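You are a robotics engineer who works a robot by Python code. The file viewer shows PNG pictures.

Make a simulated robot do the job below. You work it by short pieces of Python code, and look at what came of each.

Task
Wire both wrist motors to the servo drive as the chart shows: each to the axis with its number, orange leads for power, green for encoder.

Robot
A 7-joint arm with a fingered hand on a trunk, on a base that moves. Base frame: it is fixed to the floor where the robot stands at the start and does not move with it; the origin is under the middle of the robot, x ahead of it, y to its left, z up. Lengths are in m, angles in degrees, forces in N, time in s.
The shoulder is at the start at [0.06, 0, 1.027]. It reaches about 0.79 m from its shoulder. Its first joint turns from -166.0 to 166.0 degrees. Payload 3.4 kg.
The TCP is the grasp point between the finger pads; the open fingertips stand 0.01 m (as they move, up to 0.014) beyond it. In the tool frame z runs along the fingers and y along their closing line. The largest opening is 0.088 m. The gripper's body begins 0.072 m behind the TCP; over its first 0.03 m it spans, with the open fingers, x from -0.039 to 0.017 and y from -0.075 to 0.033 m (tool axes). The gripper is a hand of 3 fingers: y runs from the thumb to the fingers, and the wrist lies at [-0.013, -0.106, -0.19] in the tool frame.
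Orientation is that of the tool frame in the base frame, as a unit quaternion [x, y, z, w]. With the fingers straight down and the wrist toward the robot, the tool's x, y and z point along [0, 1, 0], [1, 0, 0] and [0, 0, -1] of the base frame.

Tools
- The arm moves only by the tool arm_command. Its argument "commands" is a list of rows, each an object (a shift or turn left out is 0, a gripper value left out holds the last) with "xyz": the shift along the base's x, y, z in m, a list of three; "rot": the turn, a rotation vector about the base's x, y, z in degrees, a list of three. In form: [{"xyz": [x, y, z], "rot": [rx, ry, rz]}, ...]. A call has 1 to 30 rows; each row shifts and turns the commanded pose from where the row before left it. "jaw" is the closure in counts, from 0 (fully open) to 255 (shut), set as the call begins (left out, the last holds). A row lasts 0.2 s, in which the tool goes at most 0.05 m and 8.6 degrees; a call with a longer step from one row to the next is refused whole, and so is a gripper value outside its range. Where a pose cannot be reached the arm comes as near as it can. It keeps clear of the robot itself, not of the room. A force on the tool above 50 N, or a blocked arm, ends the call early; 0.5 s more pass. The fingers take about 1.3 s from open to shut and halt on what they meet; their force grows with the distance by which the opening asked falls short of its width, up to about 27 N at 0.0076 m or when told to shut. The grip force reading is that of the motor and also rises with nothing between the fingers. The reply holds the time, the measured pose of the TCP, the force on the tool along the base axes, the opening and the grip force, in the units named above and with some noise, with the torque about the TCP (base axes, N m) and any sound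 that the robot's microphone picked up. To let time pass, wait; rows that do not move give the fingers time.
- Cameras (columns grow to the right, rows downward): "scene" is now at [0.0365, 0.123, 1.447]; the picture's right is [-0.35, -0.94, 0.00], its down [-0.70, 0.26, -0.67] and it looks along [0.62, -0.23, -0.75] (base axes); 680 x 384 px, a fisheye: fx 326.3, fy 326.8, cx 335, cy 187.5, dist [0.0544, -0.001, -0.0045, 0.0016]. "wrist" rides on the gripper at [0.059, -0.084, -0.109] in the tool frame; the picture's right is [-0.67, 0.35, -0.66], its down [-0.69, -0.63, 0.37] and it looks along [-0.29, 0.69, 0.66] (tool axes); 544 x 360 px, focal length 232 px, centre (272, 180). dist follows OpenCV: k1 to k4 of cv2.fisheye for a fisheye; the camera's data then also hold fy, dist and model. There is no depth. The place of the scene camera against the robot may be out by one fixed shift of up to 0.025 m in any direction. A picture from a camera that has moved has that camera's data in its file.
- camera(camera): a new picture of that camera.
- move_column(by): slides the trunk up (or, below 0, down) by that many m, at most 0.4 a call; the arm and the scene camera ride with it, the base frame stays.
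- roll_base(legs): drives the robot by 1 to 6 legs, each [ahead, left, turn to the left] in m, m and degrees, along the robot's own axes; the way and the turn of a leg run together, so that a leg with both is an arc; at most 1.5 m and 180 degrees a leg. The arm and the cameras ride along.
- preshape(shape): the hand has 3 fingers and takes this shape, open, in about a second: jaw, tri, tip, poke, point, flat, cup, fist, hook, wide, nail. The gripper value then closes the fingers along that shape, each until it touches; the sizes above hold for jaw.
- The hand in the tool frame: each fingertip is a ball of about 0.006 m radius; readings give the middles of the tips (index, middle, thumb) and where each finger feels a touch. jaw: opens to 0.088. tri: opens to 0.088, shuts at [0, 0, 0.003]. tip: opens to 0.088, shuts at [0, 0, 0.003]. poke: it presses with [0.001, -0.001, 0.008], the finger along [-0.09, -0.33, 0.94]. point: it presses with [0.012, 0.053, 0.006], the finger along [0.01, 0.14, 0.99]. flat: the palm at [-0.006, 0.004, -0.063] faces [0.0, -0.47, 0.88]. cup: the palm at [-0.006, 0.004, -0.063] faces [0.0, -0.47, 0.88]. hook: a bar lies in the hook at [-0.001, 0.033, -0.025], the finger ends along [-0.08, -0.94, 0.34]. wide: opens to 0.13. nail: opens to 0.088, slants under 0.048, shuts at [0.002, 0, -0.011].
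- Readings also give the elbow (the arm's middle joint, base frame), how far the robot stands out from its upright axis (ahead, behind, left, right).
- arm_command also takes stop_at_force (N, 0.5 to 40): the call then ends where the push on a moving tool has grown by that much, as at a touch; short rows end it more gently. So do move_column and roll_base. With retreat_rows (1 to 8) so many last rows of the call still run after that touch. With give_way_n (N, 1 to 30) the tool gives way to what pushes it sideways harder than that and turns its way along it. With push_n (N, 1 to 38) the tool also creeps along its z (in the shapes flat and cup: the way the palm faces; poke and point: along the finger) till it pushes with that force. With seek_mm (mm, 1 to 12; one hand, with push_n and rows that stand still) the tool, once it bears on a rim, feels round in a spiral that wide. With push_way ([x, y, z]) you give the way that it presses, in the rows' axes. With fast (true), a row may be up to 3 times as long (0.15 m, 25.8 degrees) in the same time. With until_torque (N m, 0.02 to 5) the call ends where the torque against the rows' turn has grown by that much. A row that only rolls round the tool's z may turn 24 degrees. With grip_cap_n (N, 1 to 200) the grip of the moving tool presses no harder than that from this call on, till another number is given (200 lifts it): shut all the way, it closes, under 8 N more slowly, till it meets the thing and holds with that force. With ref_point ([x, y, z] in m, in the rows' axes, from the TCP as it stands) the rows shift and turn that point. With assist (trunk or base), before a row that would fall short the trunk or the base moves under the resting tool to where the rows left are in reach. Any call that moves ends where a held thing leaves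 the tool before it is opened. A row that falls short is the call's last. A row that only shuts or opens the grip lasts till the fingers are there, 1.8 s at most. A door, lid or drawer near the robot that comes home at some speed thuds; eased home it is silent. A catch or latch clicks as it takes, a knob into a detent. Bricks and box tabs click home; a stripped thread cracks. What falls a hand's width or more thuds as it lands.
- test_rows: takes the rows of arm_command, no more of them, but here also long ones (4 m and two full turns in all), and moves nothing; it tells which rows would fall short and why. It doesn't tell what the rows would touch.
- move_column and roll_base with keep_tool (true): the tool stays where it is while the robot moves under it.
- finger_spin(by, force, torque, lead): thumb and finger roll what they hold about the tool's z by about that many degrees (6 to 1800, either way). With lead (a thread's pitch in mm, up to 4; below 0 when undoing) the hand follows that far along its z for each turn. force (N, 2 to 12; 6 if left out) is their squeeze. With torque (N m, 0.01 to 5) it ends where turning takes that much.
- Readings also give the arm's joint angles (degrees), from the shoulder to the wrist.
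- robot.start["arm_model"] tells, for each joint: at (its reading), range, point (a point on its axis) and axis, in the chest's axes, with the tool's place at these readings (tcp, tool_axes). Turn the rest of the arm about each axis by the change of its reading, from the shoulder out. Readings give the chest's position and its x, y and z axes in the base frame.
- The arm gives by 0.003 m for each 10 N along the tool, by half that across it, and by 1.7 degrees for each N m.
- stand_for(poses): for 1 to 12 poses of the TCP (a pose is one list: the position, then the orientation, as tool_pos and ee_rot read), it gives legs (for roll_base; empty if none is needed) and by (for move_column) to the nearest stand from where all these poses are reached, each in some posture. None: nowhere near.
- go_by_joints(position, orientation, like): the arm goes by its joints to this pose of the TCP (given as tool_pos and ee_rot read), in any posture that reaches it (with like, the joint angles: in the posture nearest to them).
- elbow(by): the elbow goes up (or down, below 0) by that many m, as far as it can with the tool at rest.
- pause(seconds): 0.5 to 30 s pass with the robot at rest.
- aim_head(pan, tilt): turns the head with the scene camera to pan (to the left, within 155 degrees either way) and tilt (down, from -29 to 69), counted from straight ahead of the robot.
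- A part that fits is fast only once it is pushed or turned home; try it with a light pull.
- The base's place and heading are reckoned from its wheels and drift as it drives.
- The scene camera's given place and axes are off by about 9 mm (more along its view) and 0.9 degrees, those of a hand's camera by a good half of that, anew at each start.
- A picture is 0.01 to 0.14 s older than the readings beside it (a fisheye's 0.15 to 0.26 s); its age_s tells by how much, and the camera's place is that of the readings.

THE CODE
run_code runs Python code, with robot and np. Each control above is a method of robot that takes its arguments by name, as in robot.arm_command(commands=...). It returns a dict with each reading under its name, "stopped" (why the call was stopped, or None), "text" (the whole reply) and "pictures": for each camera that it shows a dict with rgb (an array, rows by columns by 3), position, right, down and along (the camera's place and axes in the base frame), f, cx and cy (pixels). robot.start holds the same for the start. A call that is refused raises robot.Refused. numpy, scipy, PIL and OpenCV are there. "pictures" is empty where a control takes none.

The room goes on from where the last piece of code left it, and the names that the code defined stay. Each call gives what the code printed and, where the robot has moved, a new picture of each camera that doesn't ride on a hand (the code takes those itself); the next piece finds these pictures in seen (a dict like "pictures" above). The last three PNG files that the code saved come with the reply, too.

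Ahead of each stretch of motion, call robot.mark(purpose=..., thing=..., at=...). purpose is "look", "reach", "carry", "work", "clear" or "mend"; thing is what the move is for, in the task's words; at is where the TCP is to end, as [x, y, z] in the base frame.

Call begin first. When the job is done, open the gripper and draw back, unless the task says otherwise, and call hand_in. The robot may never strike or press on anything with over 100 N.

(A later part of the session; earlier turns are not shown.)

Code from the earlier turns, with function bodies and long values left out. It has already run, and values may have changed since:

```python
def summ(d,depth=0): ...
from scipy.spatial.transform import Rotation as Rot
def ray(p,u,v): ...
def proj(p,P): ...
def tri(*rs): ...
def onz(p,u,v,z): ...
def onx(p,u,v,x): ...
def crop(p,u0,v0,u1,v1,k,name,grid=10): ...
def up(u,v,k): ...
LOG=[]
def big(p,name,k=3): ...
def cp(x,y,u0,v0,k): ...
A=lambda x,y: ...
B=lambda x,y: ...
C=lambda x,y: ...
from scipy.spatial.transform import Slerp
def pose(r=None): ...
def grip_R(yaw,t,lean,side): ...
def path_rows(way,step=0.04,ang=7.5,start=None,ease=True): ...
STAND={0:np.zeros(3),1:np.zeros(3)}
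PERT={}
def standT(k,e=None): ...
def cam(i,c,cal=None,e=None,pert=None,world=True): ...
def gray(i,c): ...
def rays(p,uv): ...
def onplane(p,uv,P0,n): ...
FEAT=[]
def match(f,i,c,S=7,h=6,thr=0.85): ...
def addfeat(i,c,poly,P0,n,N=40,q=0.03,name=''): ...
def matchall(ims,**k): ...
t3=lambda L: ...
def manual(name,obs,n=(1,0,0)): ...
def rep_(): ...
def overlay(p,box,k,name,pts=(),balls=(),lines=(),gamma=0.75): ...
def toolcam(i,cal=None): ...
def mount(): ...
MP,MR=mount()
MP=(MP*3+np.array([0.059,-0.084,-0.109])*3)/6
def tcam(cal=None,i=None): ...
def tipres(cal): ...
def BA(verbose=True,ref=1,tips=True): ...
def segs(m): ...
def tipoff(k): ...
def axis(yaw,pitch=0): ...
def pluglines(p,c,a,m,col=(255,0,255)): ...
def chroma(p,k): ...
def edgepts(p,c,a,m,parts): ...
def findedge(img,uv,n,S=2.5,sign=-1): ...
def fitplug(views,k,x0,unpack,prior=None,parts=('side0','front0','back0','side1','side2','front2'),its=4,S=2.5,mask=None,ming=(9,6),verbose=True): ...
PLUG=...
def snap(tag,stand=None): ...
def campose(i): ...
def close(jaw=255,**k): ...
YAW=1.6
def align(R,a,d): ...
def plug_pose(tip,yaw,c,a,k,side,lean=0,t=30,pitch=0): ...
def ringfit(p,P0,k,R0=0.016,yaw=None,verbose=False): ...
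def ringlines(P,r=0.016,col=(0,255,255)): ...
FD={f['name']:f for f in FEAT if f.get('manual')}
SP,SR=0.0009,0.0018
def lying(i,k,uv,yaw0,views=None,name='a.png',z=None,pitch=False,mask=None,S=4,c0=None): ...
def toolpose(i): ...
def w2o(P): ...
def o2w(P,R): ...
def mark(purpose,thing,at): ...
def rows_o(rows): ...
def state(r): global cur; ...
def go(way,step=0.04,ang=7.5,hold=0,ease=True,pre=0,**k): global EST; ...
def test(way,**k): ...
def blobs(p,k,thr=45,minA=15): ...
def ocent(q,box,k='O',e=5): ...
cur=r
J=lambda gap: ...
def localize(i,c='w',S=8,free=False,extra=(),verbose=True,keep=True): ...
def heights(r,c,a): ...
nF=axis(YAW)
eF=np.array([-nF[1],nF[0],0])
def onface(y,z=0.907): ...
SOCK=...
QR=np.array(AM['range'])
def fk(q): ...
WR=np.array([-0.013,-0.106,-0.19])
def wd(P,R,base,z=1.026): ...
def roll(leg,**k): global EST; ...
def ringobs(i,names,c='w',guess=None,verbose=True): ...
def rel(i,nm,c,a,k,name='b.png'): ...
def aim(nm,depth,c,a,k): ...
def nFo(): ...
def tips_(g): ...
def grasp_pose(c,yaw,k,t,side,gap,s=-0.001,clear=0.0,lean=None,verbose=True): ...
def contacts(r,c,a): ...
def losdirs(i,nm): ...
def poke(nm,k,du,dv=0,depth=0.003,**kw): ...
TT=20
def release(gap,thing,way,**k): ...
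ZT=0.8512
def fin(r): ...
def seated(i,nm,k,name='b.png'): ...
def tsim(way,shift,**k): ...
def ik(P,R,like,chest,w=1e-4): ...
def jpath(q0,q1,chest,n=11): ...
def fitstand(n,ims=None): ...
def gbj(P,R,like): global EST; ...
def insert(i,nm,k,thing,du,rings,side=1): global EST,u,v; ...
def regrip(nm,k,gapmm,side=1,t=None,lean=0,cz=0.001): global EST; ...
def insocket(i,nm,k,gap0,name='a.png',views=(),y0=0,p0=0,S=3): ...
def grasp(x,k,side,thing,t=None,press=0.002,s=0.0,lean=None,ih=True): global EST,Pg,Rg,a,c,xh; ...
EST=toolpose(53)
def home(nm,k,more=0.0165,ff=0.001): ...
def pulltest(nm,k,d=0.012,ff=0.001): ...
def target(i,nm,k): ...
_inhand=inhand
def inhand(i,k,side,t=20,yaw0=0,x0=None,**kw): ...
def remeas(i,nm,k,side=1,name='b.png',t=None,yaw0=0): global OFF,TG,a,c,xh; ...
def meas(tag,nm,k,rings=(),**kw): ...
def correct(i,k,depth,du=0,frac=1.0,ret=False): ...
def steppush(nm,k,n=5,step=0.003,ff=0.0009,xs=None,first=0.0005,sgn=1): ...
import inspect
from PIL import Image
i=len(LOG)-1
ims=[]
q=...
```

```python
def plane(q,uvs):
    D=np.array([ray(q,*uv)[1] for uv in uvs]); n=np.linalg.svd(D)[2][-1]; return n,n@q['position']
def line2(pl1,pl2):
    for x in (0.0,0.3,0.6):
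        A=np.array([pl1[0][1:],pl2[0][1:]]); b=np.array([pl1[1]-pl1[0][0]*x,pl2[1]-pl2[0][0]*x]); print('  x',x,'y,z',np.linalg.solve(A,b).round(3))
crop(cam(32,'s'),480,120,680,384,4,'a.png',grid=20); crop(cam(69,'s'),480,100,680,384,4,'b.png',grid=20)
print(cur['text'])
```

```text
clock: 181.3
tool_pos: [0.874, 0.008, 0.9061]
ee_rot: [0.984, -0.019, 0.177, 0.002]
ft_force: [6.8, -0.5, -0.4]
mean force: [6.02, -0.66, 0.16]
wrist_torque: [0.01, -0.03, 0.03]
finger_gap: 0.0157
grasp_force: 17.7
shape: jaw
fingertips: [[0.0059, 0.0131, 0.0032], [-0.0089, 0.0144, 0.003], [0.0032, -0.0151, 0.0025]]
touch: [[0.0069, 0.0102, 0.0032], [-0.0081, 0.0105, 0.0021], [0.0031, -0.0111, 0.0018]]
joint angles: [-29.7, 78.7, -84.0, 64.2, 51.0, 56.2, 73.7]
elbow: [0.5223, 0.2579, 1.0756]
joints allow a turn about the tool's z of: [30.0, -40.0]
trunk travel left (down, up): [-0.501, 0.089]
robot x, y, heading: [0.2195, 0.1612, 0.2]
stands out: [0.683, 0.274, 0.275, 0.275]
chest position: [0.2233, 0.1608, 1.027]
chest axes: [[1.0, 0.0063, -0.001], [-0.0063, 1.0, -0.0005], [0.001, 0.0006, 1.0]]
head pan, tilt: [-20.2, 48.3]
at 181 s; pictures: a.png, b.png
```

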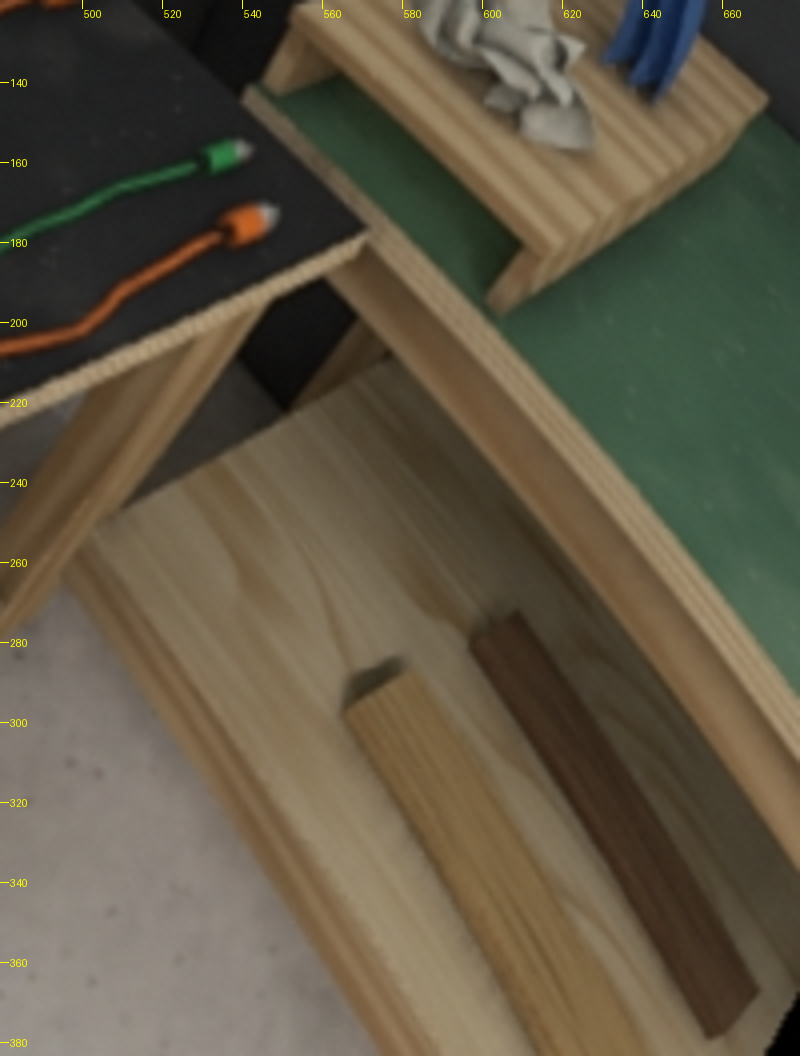

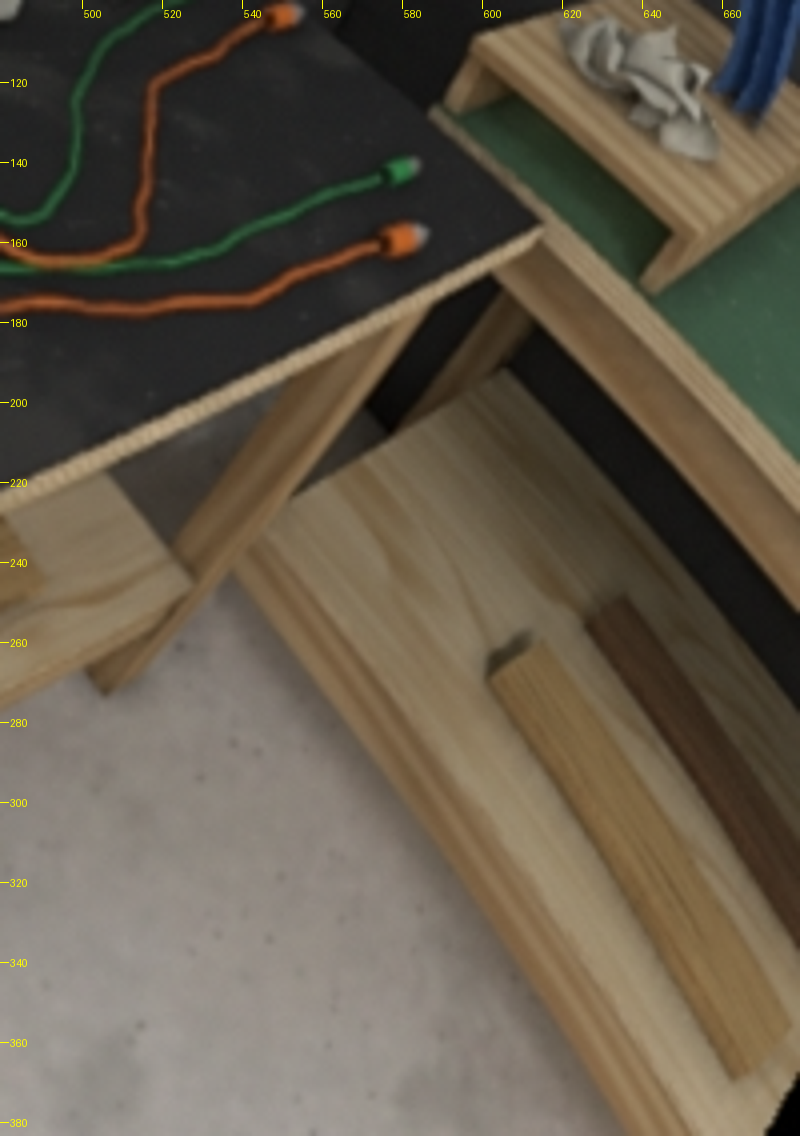

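```python
def tri2(obs):
    A=np.zeros((3,3)); b=np.zeros(3); rs=[ray(q,*uv) for q,uv in obs]
    for o,d in rs: M=np.eye(3)-np.outer(d,d); A+=M; b+=M@o
    P=np.linalg.solve(A,b); return P,max(np.linalg.norm(np.cross(P-o,d)) for o,d in rs)
A_=lambda x,y:(480+x/4-.5,120+y/4-.5); B_=lambda x,y:(480+x/4-.5,100+y/4-.5)
q1,q2=cam(32,'s'),cam(69,'s')
for nm,pa,pb in [('tabletop corner',(250,85),(438,105)),('bench corner',(370,232),(546,228)),('riser front corner',(555,250),(697,230)),('riser foot',(492,313),(648,295)),('riser rear corner',(300,7),(476,37)),('plank1',(344,712),(487,680)),('plank2',(470,648),(584,622))]:
    print(nm,tri2([(q1,A_(*pa)),(q2,B_(*pb))]))
print('top edge'); line2(plane(q1,[A_(250,85),A_(520,345),A_(800,695)]),plane(q2,[B_(438,105),B_(620,280),B_(800,465)]))
print('shelf lower edge'); line2(plane(q1,[A_(62,578),A_(215,790),A_(380,1056)]),plane(q2,[B_(228,570),B_(430,830),B_(628,1136)]))
print('leg foot',onz(q2,*B_(107,695),0),onz(q2,*B_(85,672),0))
for z in (0.15,0.2,0.25,0.3): print('shelf corner',z,onz(q2,*B_(195,585),z), 'side shelf',onz(q2,*B_(430,830),z))
print('bench edge',onz(q2,*B_(546,228),ZT),onz(q2,*B_(0,495),ZT),onz(q2,*B_(312,25),ZT),onz(q1,*A_(370,232),ZT),onz(q1,*A_(128,0),ZT))
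```

```text
tabletop corner (array([ 0.6847, -0.8549,  0.8686]), np.float64(0.0006511263049027985))
bench corner (array([ 0.5359, -0.8526,  0.853 ]), np.float64(0.001249345141714746))
riser front corner (array([ 0.4299, -0.8861,  0.9355]), np.float64(0.0026188587737362694))
riser foot (array([ 0.4339, -0.8883,  0.8595]), np.float64(0.0015643606760043797))
riser rear corner (array([ 0.7018, -0.9022,  0.9244]), np.float64(0.0005868400538855821))
plank1 (array([ 0.2976, -1.0693,  0.2807]), np.float64(0.0010936260884989073))
plank2 (array([ 0.2732, -1.2639,  0.3034]), np.float64(0.0020302012684047938))
top edge
  x 0.0 y,z [-0.935  0.835]
  x 0.3 y,z [-0.912  0.843]
  x 0.6 y,z [-0.889  0.851]
shelf lower edge
  x 0.0 y,z [-0.948  0.179]
  x 0.3 y,z [-0.944  0.173]
  x 0.6 y,z [-0.941  0.167]
leg foot [ 0.5784 -0.7907  0.    ] [ 0.6198 -0.7821  0.    ]
shelf corner 0.15 [ 0.6155 -0.8926  0.15  ] side shelf [ 0.1954 -0.9751  0.15  ]
shelf corner 0.2 [ 0.6013 -0.8467  0.2   ] side shelf [ 0.1976 -0.926   0.2   ]
shelf corner 0.25 [ 0.5872 -0.8008  0.25  ] side shelf [ 0.1998 -0.8769  0.25  ]
shelf corner 0.3 [ 0.573  -0.7549  0.3   ] side shelf [ 0.202  -0.8278  0.3   ]
bench edge [ 0.5354 -0.855   0.8512] [ 0.5177 -0.1712  0.8512] [ 0.8335 -0.8431  0.8512] [ 0.5382 -0.856   0.8512] [ 0.8202 -0.85    0.8512]
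at 181 s; pictures: none, as the robot has not moved
```

```python
q=cam(32,'s')
for nm,uv in (('m5pow',(454.5,96)),('m5enc',(469.5,93.5))):
    P0=onplane(q,uv,SOCK['a6enc'],nF)[0]; print(nm,P0,ringfit(q,P0,'O' if 'pow' in nm else 'G',R0=0.015)[1:])
xO=lying((69,'s'),'O',(550,103.5),-85,name='a.png',views=[(39,'s'),(69,'w')],S=2.5)
xG=lying((69,'s'),'G',(542,91),-75,name='b.png',views=[(39,'s')],S=2.5)
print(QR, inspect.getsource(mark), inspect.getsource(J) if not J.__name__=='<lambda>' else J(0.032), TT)
```

```text
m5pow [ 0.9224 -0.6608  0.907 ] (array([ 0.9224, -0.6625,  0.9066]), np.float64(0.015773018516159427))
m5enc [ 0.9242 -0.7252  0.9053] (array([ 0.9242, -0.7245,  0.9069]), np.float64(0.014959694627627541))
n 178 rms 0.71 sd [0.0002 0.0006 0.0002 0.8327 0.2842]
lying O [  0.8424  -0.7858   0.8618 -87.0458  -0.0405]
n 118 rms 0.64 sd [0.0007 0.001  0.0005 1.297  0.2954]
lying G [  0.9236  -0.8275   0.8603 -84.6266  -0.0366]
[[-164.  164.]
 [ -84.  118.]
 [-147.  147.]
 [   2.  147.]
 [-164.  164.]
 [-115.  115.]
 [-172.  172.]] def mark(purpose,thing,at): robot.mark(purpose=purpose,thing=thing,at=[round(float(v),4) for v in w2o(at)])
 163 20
at 181 s; pictures: a.png, b.png
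```

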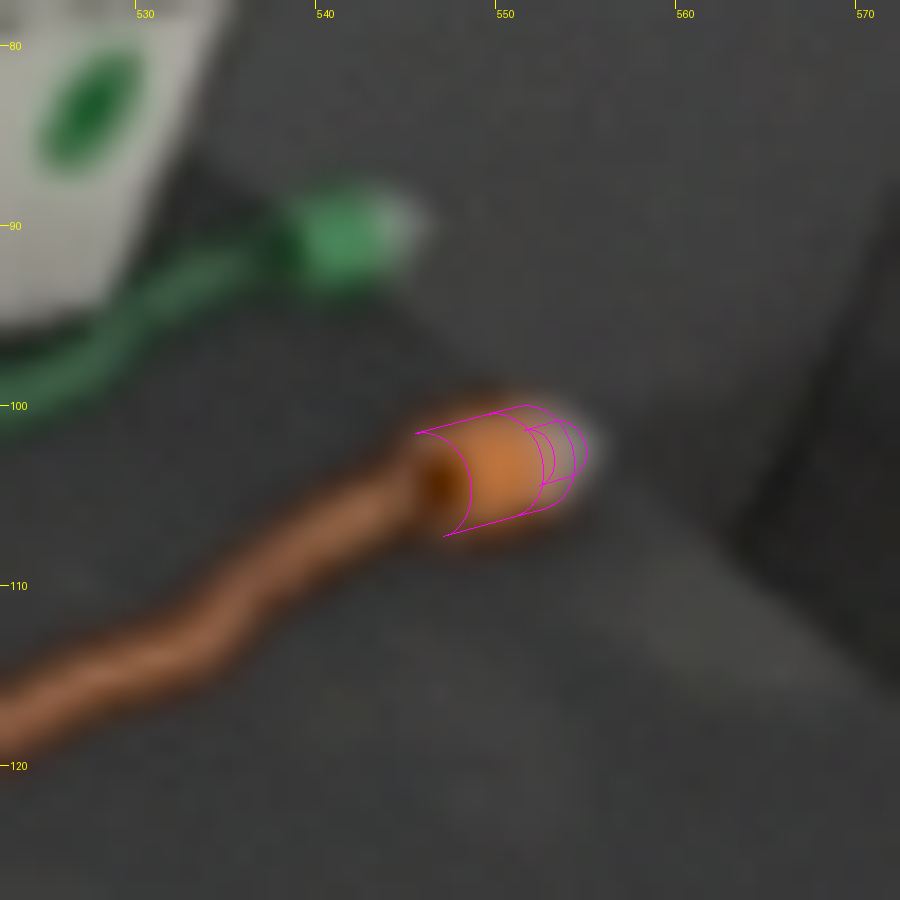

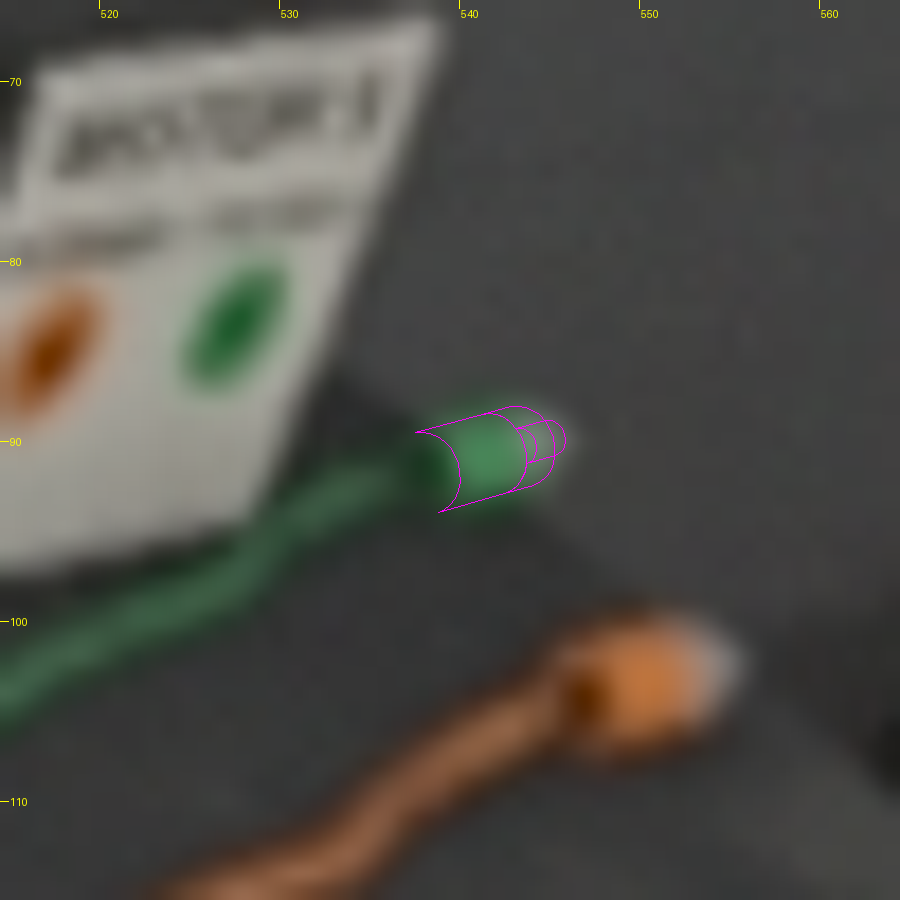

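```python
SOCK['m5pow']=np.array([0.9224,-0.6625,0.9061]); SOCK['m5enc']=SOCK['m5pow']-eF*0.062
base=np.array([0.255,-0.585]); 
cm=np.array([0,0,0.003]); am=np.array([-np.cos(np.radians(20)),0,np.sin(np.radians(20))])
def poses(lean):
    out=[]
    out.append(('gO2R',)+grasp_pose(xO[:3],xO[3],'O',20,-1,0.032,verbose=False)[:2])
    out.append(('m5pow',)+plug_pose(SOCK['m5pow']+nF*0.0185,YAW,cm,am,'O',-1,lean=lean,t=20))
    out.append(('gG2R',)+grasp_pose(xG[:3],xG[3],'G',20,-1,0.028,verbose=False)[:2])
    out.append(('m5enc',)+plug_pose(SOCK['m5enc']+nF*0.0185,YAW,cm,am,'G',-1,lean=lean,t=20))
    out.append(('gG1R',)+grasp_pose(np.array([0.637,-0.726,0.86]),-90,'G',20,-1,0.028,verbose=False)[:2])
    out.append(('a6enc',)+plug_pose(SOCK['a6enc']+nF*0.0185,YAW,cm,am,'G',-1,lean=0,t=20))
    out.append(('gO1R',)+grasp_pose(np.array([0.574,-0.655,0.86]),-90,'O',20,-1,0.032,verbose=False)[:2])
    out.append(('a6pow',)+plug_pose(SOCK['a6pow']+nF*0.0185,YAW,cm,am,'O',-1,lean=0,t=20))
    return out
for cz in (1.027,1.10):
  for lean in (0,-12):
    print('chest',cz,'lean',lean); ql=np.array([-29.7,60,-60,64,0,56,0.])
    for nm,P,R in poses(lean):
        qq,e=ik(P,R,ql,np.r_[base+[0.003,0],cz]); print('  ',nm,'wd',round(wd(P,R,base,cz),3),'wrist',(P+R.apply(WR)).round(3),qq.round(0),round(e,3)); ql=qq
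print(robot.start['arm_model'])
```

```text
chest 1.027 lean 0
   gO2R wd 0.434 wrist [ 0.721 -0.737  1.037] [ 23.  35.   2.  97. -10.   2. -21.] 0.001
   m5pow wd 0.572 wrist [ 0.852 -0.771  1.092] [  30.   69.   37.   32.    7.   78. -116.] 0.001
   gG2R wd 0.523 wrist [ 0.798 -0.784  1.036] [ 19.  54.  -7.  65.  27.  17. -54.] 0.0
   m5enc wd 0.597 wrist [ 0.853 -0.832  1.092] [  27.   77.   20.   14.   22.   89. -121.] 1.027
   gG1R wd 0.219 wrist [ 0.516 -0.671  1.036] [ 16.   1.  -7. 147.  -3. -13. -26.] 1.18
   a6enc wd 0.536 wrist [ 0.846 -0.574  1.092] [ -22.   57.  -40.   59. -103.  -72.   55.] 0.001
   gO1R wd 0.142 wrist [ 0.455 -0.6    1.037] [-28.  -5. -33. 147. -83.  16.  68.] 6.423
   a6pow wd 0.539 wrist [ 0.845 -0.512  1.092] [ -21.   54.  -25.   57. -115.  -63.   63.] 0.001
chest 1.027 lean -12
   gO2R wd 0.434 wrist [ 0.721 -0.737  1.037] [ 23.  35.   2.  97. -10.   2. -21.] 0.001
   m5pow wd 0.561 wrist [ 0.851 -0.73   1.11 ] [  28.   62.   34.   43.   -0.   70. -113.] 0.001
   gG2R wd 0.523 wrist [ 0.798 -0.784  1.036] [ 20.  54.  -4.  65.  23.  17. -51.] 0.0
   m5enc wd 0.582 wrist [ 0.852 -0.792  1.11 ] [  22.   74.    8.   14.   22.   86. -121.] 0.166
   gG1R wd 0.219 wrist [ 0.516 -0.671  1.036] [ 12.   1. -11. 147.  -3. -13. -25.] 1.18
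   a6enc wd 0.536 wrist [ 0.846 -0.574  1.092] [ -22.   58.  -42.   59. -101.  -73.   55.] 0.001
   gO1R wd 0.142 wrist [ 0.455 -0.6    1.037] [-28.  -5. -33. 147. -83.  16.  68.] 6.423
   a6pow wd 0.539 wrist [ 0.845 -0.512  1.092] [ -21.   54.  -25.   57. -115.  -63.   63.] 0.001
chest 1.1 lean 0
   gO2R wd 0.438 wrist [ 0.721 -0.737  1.037] [ 15.  46.  -7.  96. -27.  -8.   1.] 0.0
   m5pow wd 0.568 wrist [ 0.852 -0.771  1.092] [  6.  76. -43.  36. -96. -85.  45.] 0.001
   gG2R wd 0.527 wrist [ 0.798 -0.784  1.036] [ -4.  74. -50.  63. -82. -30.  91.] 0.0
   m5enc wd 0.593 wrist [ 0.853 -0.832  1.092] [ 19.  86. -52.  14. -87. -90.  50.] 0.822
   gG1R wd 0.228 wrist [ 0.516 -0.671  1.036] [-43.  45. -62. 147. -28. -43.  29.] 0.615
   a6enc wd 0.532 wrist [ 0.846 -0.574  1.092] [-32.  77. -67.  61. -72. -81.  49.] 0.001
   gO1R wd 0.155 wrist [ 0.455 -0.6    1.037] [-23.  25. -25. 147.  21. -27. -24.] 6.287
   a6pow wd 0.535 wrist [ 0.845 -0.512  1.092] [-35.  73. -59.  59. -78. -73.  54.] 0.001
chest 1.1 lean -12
   gO2R wd 0.438 wrist [ 0.721 -0.737  1.037] [ 15.  46.  -7.  96. -27.  -8.   1.] 0.0
   m5pow wd 0.555 wrist [ 0.851 -0.73   1.11 ] [  -3.   70.  -46.   47. -104.  -77.   42.] 0.001
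   gG2R wd 0.527 wrist [ 0.798 -0.784  1.036] [ -2.  73. -47.  63. -84. -28.  91.] 0.0
   m5enc wd 0.576 wrist [ 0.852 -0.792  1.11 ] [ 10.  80. -50.  26. -99. -84.  46.] 0.001
   gG1R wd 0.228 wrist [ 0.516 -0.671  1.036] [-42.  44. -61. 147. -27. -42.  27.] 0.615
   a6enc wd 0.532 wrist [ 0.846 -0.574  1.092] [-31.  76. -66.  61. -72. -81.  49.] 0.001
   gO1R wd 0.155 wrist [ 0.455 -0.6    1.037] [-23.  25. -25. 147.  21. -27. -24.] 6.287
   a6pow wd 0.535 wrist [ 0.845 -0.512  1.092] [-35.  73. -59.  59. -78. -73.  54.] 0.001
{'at': [-5.02, -10.18, -5.99, 110.07, -0.46, 43.06, -1.0], 'range': [[-164.0, 164.0], [-84.0, 118.0], [-147.0, 147.0], [2.0, 147.0], [-164.0, 164.0], [-115.0, 115.0], [-172.0, 172.0]], 'point': [[0.0605, -0.0005, -0.1532], [0.0605, -0.0005, 0.0003], [0.0468, -0.0018, 0.0772], [0.0485, -0.0053, 0.2626], [0.1524, -0.0072, 0.2791], [0.3604, -0.0097, 0.2426], [0.4025, -0.0097, 0.1866]], 'axis': [[-0.0005, 0.0005, -1.0], [-0.0875, 0.9962, 0.0006], [-0.1756, -0.016, 0.9843], [0.0153, 0.9997, 0.019], [0.9848, -0.0118, -0.1732], [0.0139, 0.9998, 0.011], [0.6014, 0.0004, -0.7989]], 'slides': [False, False, False, False, False, False, False], 'tcp': [0.4662, 0.0031, 0.0527], 'tool_axes': [[0.0, 1.0, 0.0006], [1.0, 0.0, -0.0005], [-0.0005, 0.0006, -1.0]]}
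at 181 s; pictures: none, as the robot has not moved
```

```python
LEG=np.array([0.038,-0.748,0])
Pg,Rg,ln=grasp_pose(xO[:3],xO[3],'O',20,-1,0.032)
Pend=Pg+[-0.012,0.012,0.095]-LEG
sl=Slerp([0,1],Rot.concatenate([EST[1],Rg]))
way=[(EST[0]+[-0.008,0,0.018],EST[1]),(EST[0]+[-0.03,-0.005,0.055],sl(0.12)),(Pend,Rg)]
print(Pend); test(way)
```

```text
lean 4.2 tip heights [ 8.2866 13.238   7.4   ] P [ 0.8426 -0.7831  0.8625]
[ 0.7926 -0.0231  0.9575]
15 every row is in reach
at 181 s; pictures: scene
```

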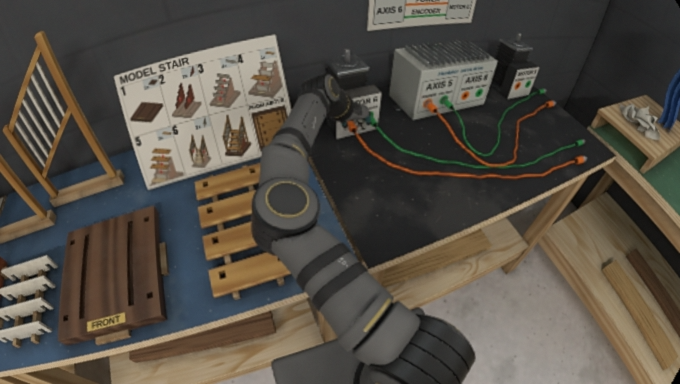

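```python
r=release(0.032,'orange lead in MOTOR 6 power',way,step=0.03)
i=snap('clearM6')
crop(cam(i,'s'),320,70,440,160,8,'a.png')
print(cur['elbow'])
```

```text
{'stopped': None, 'clock': 186.7, 'tool_pos': [0.7923, -0.0217, 0.9593], 'ft_force': [0.0, 0.0, 0.1], 'wrist_torque': [0.01, -0.01, -0.01], 'finger_gap': 0.032, 'grasp_force': 0.1, 'joint angles': [-12.5, 26.0, -39.2, 98.7, 46.3, 19.5, -64.1]}
   ['fingertips: [[0.0044, 0.0225, 0.0025], [-0.0092, 0.0227, 0.0031], [-0.0007, -0.0222, 0.002]]']
snap 70 clearM6
[0.421, 0.1696, 1.2517]
at 187 s; pictures: scene, a.png
```

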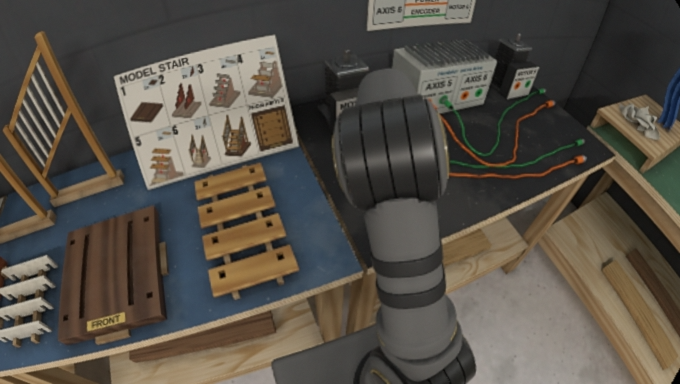

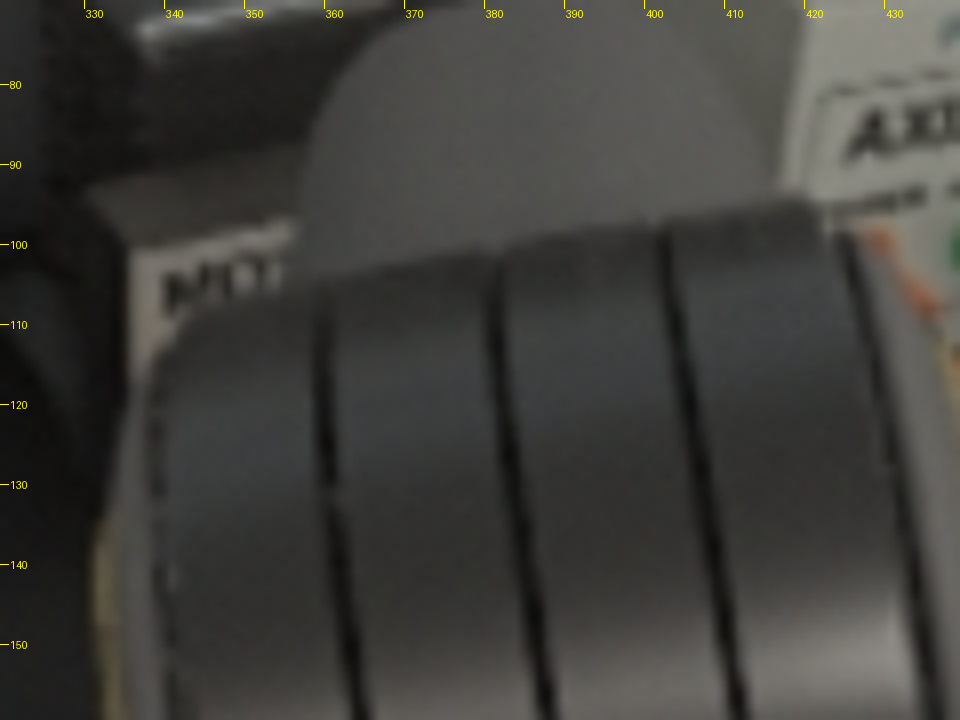

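```python
localize(70); q=cam(70,'w')
L=[]
for nm,k in (('m6pow','O'),('m6enc','G')): L+=pluglines(q,SOCK[nm]-nF*(tipoff(k)-0.0125),nF,PLUG[k])
overlay(q,(0,0,544,360),2,'a.png',lines=L)
u_,v_=proj(q,SOCK['m6pow'])[0].astype(int); overlay(q,(max(u_-70,0),v_-60,u_+70,v_+70),7,'b.png',lines=L)
```

```text
loc 70 w n 72 med 0.18 [-0.6016  0.0636  0.5411] [ 0.1343  0.0267 -0.0966]
at 187 s; pictures: a.png, b.png
```

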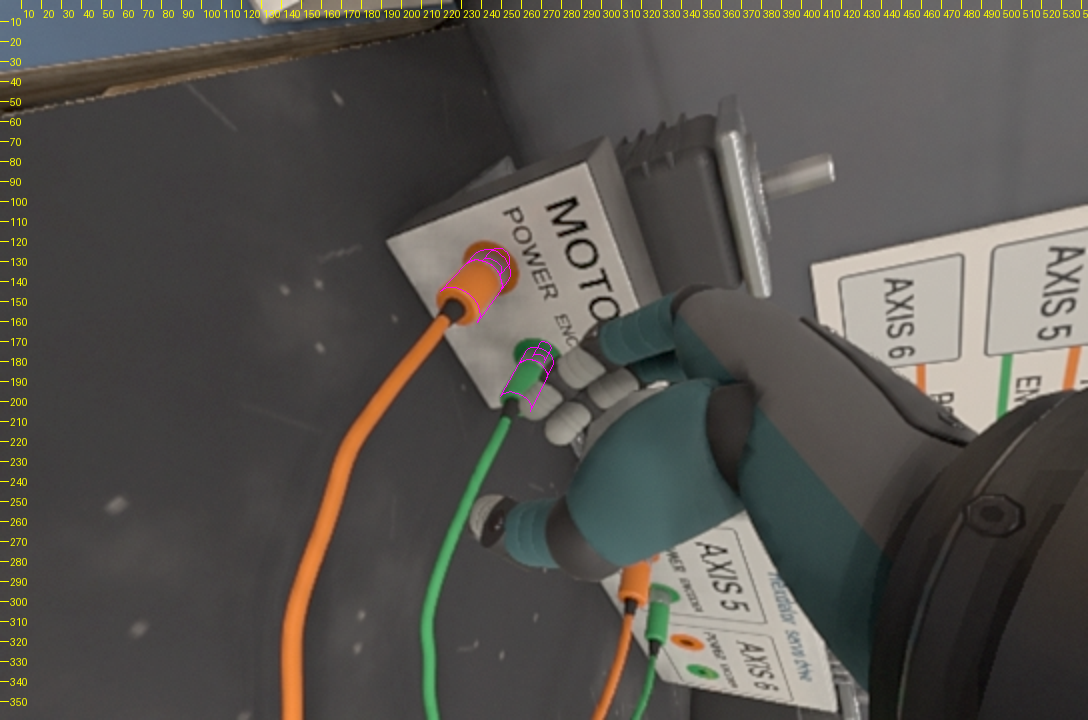

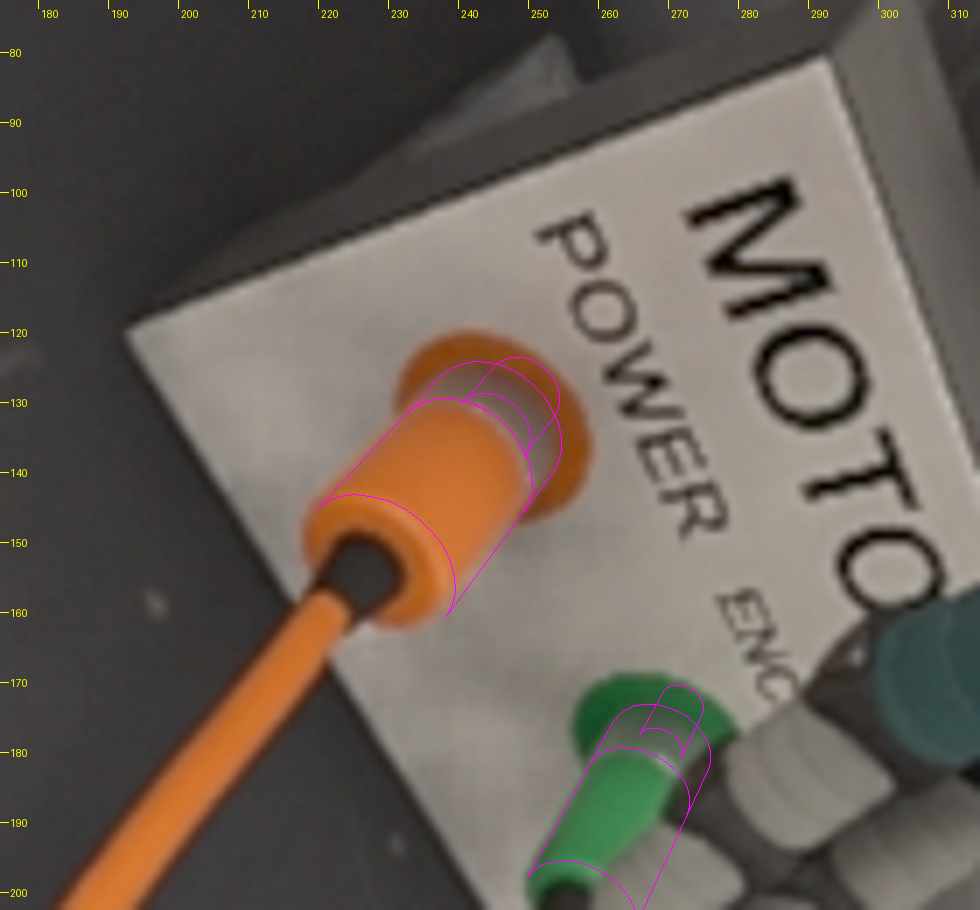

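```python
mark('reach','orange lead of AXIS 5, free plug',EST[0]+LEG)
i=roll([0.036,-0.748,0.0])
localize(i,'s',free=True,S=10); localize(i,'w',free=True,S=10)
big(cam(i,'w'),'a.png',2); big(cam(i,'s'),'b.png',2)
```

```text
{'stopped': None, 'clock': 190.8, 'tool_pos': [0.8354, -0.7711, 0.958], 'ft_force': [-0.3, 0.6, 0.7], 'wrist_torque': [-0.03, -0.01, -0.02], 'finger_gap': 0.032, 'grasp_force': 0.2, 'joint angles': [-12.4, 26.0, -39.2, 98.7, 46.4, 19.6, -64.1]}
   ['fingertips: [[0.0044, 0.0225, 0.0025], [-0.0092, 0.0227, 0.0031], [-0.0007, -0.0222, 0.002]]']
base [0.2194 0.1612 0.1   ] [ 0.264  -0.5915  0.8   ]
snap 71 stand4
loc 71 s n 93 med 0.23 [ 0.0858 -1.5137  3.0363] [0.0629 0.1471 0.1503]
localize: too few 0
at 191 s; pictures: scene, a.png, b.png
```

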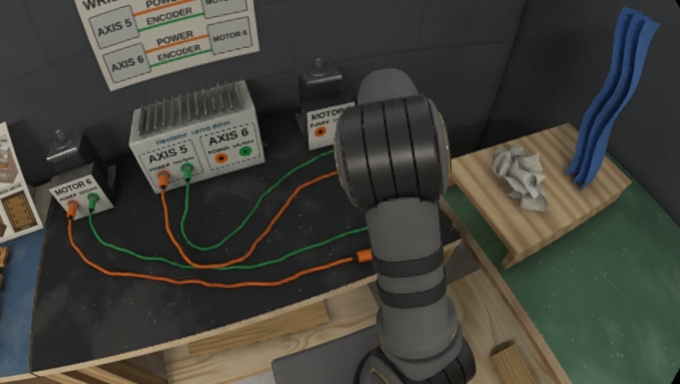

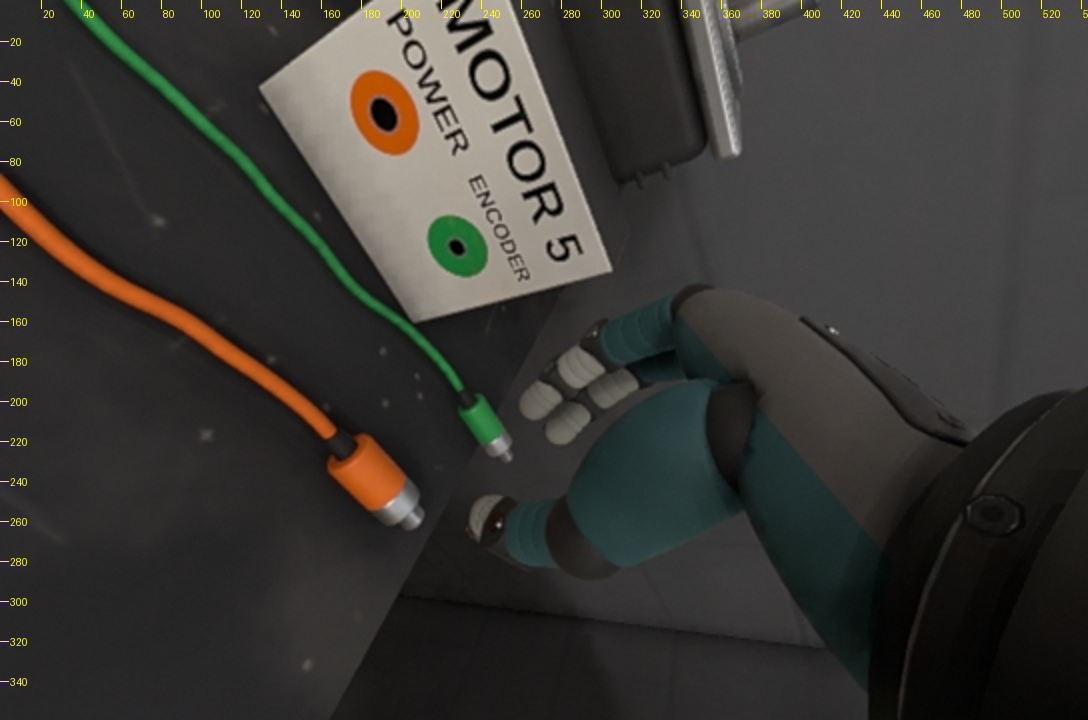

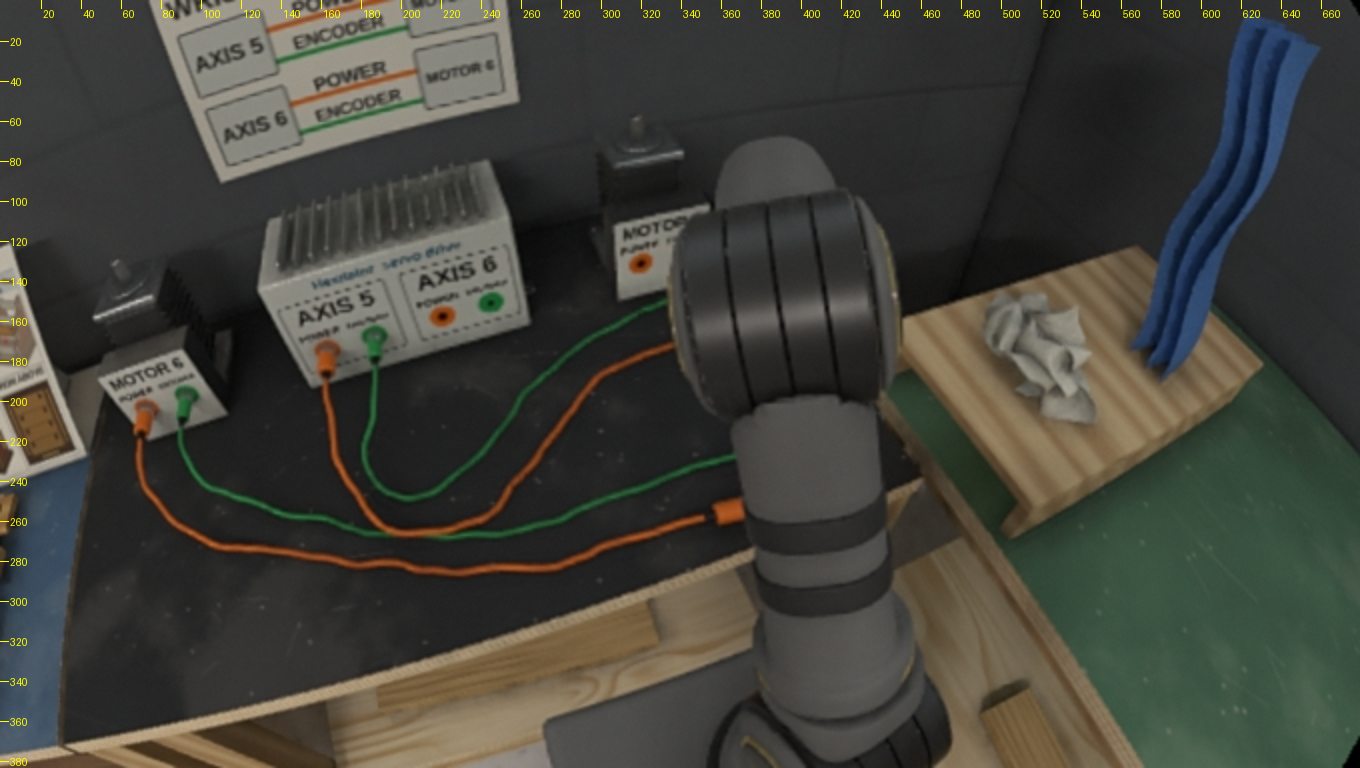

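```python
fitstand(4); PERT.pop((71,'w'),None)
Pc,Rc=campose(71); Pm,Rm=pose(); EST=o2w((Pc+Pm)/2,Rc); print(EST[0],toolpose(71)[0])
q=cam(71,'w')
for nm,uv in (('m5pow',(192,56)),('m5enc',(228,123))):
    P0=onplane(q,uv,SOCK['a6enc'],nF)[0]; print(nm,SOCK[nm],ringfit(q,P0,'O' if 'pow' in nm else 'G',R0=0.015,verbose=True)[1:])
print('corners',[onplane(q,uv,SOCK['a6enc'],nF)[0] for uv in ((129,43.5),(207,160.5),(305.5,135))])
xO=lying(71,'O',(183,235),-87,name='a.png'); xG=lying(71,'G',(240,210),-85,name='b.png')
crop(q,160,20,270,150,8,'c.png')
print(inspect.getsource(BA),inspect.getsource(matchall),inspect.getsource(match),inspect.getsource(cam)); print(FD.keys(), FD['a6enc'].keys(), FD['a6enc'].get('manual'))
```

```text
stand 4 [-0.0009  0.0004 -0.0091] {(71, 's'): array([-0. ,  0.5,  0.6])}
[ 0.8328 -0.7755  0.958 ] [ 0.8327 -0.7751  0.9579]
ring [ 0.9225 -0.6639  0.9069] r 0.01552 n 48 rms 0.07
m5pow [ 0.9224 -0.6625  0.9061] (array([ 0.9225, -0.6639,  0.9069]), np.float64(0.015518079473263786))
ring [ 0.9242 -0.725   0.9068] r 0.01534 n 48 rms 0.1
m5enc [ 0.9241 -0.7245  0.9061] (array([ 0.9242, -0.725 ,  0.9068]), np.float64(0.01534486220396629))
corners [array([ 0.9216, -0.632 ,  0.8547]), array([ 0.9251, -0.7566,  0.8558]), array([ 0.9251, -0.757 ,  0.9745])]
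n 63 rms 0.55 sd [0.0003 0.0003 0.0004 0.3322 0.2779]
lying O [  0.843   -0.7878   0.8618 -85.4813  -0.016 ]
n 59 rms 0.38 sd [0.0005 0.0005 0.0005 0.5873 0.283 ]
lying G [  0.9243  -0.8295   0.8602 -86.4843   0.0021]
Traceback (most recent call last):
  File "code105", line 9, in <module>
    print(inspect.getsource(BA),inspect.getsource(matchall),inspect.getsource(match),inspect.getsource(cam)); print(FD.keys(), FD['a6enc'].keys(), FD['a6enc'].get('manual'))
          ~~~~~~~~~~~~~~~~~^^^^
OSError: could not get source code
at 191 s; pictures: a.png, b.png, c.png
```

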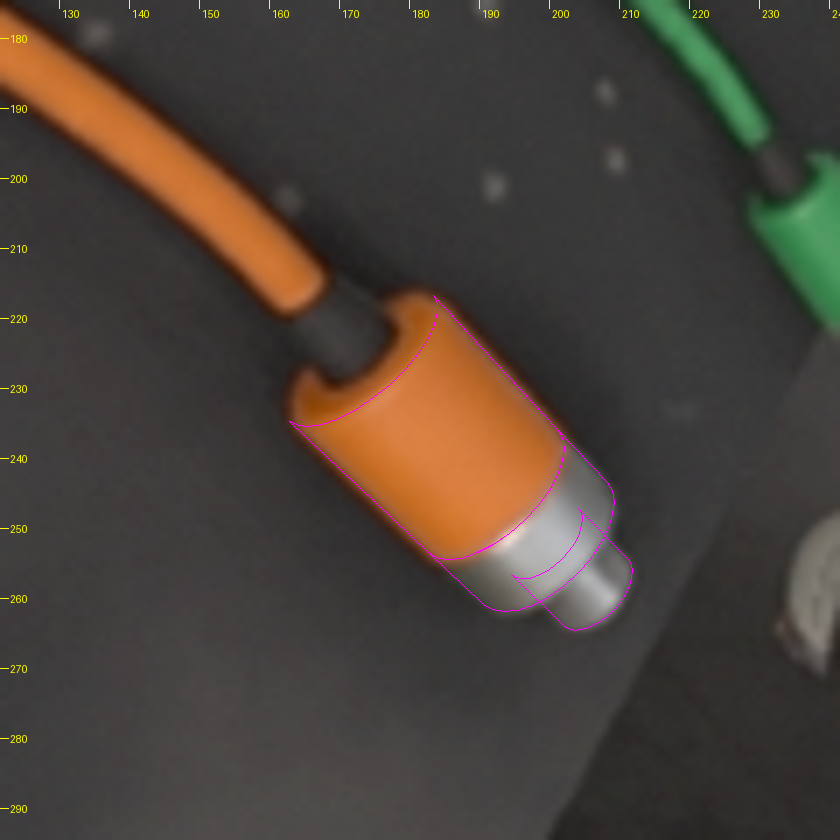

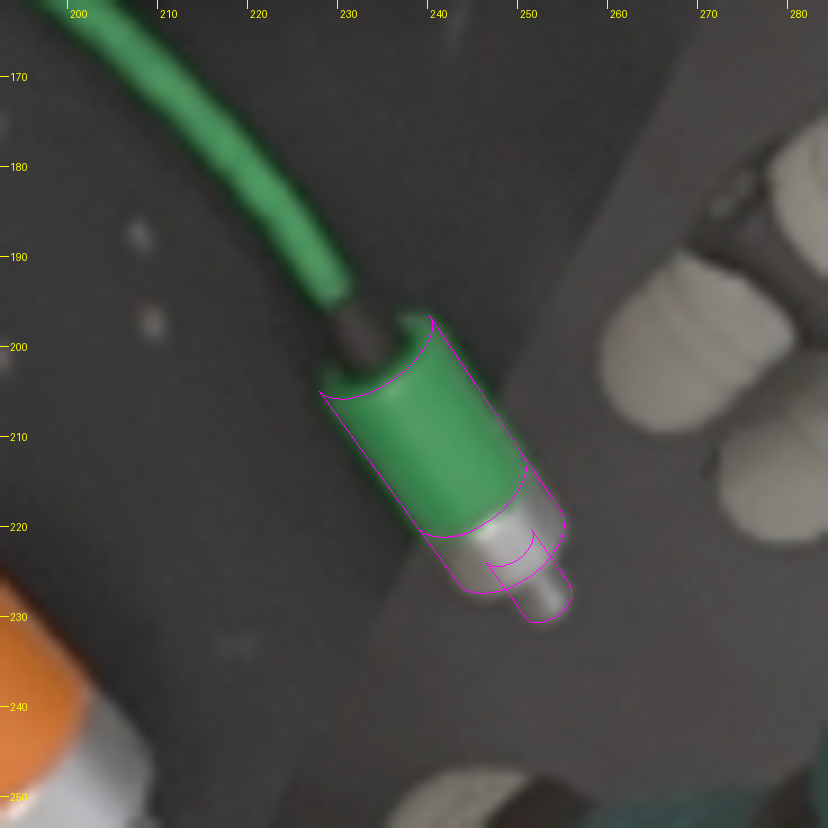

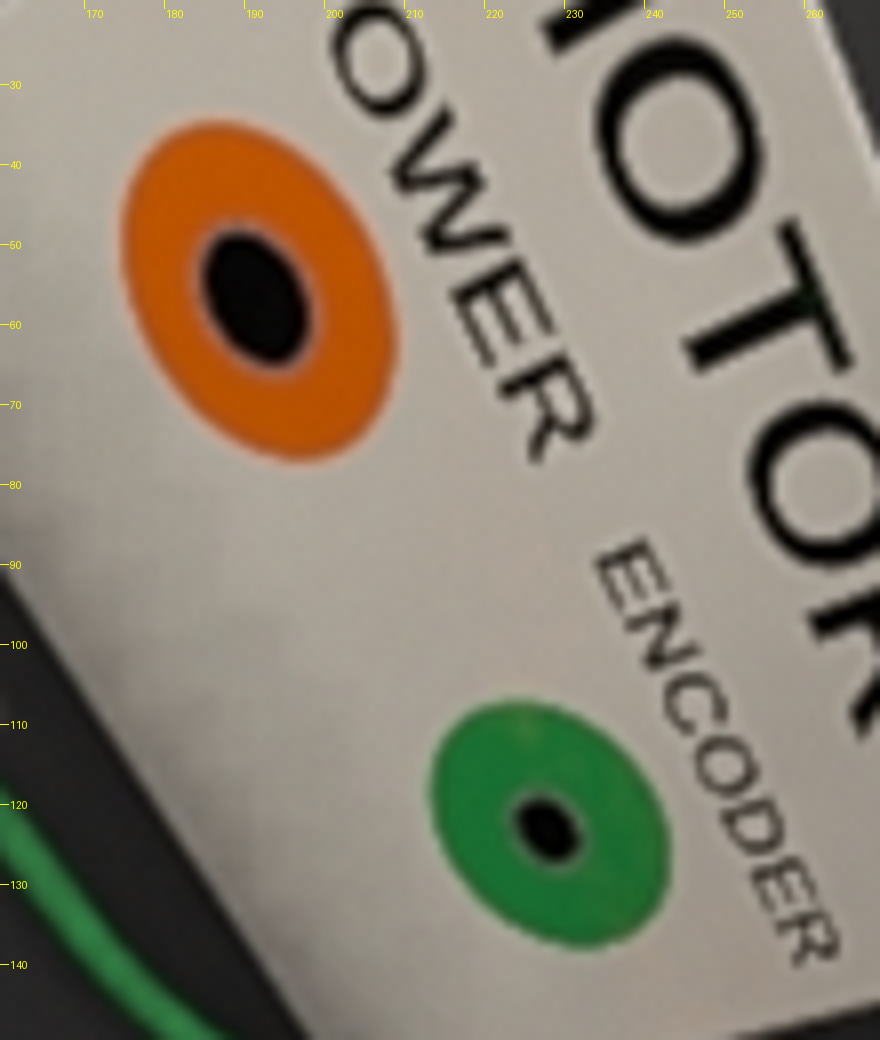

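```python
SOCK['m5pow']=np.array([0.9225,-0.6635,0.9066]); SOCK['m5enc']=SOCK['m5pow']-eF*0.062
n0=len(FEAT)
addfeat(71,'w',[(133,44),(186,2),(252,2),(303,133),(208,157)],SOCK['m5pow'],-nF,N=70,name='m5')
addfeat(71,'w',[(0,130),(100,175),(150,215),(150,270),(195,290),(160,355),(0,355)],np.array([0,0,ZT]),[0,0,1],N=12,q=0.08,name='bench5')
addfeat(71,'w',[(125,165),(160,160),(200,175),(218,200),(185,210)],np.array([0,0,ZT]),[0,0,1],N=6,q=0.1,name='bench5')
print(len(FEAT)-n0, SP,SR)
Pg,Rg,ln=grasp_pose(xO[:3],xO[3],'O',20,-1,0.032,s=0.002)
mark('reach','orange lead of AXIS 5, free plug',Pg)
r=go([(Pg+[0,0,0.026],Rg)],step=0.025)
i=snap('preO2R'); xO2=lying(i,'O',proj(cam(i,'w'),xO[:3])[0],xO[3],name='a.png')
big(cam(i,'w'),'b.png',2)
```

```text
53 0.0009 0.0018
lean 4.2 tip heights [ 8.2866 13.238   7.4   ] P [ 0.8433 -0.7881  0.8625]
{'stopped': None, 'clock': 192.2, 'tool_pos': [0.8477, -0.7816, 0.8879], 'ft_force': [-0.5, -0.7, -0.1], 'wrist_torque': [0.01, 0.02, 0.0], 'finger_gap': 0.032, 'grasp_force': 0.1, 'joint angles': [6.6, 32.4, -17.9, 97.9, 60.4, 10.6, -84.3]}
   ['fingertips: [[0.0044, 0.0225, 0.0025], [-0.0092, 0.0227, 0.0031], [-0.0007, -0.0222, 0.002]]']
snap 72 preO2R
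n 36 rms 0.66 sd [0.0003 0.0003 0.0004 0.5055 0.2988]
lying O [  0.8428  -0.7884   0.8614 -86.0046  -0.0626]
at 192 s; pictures: scene, a.png, b.png
```

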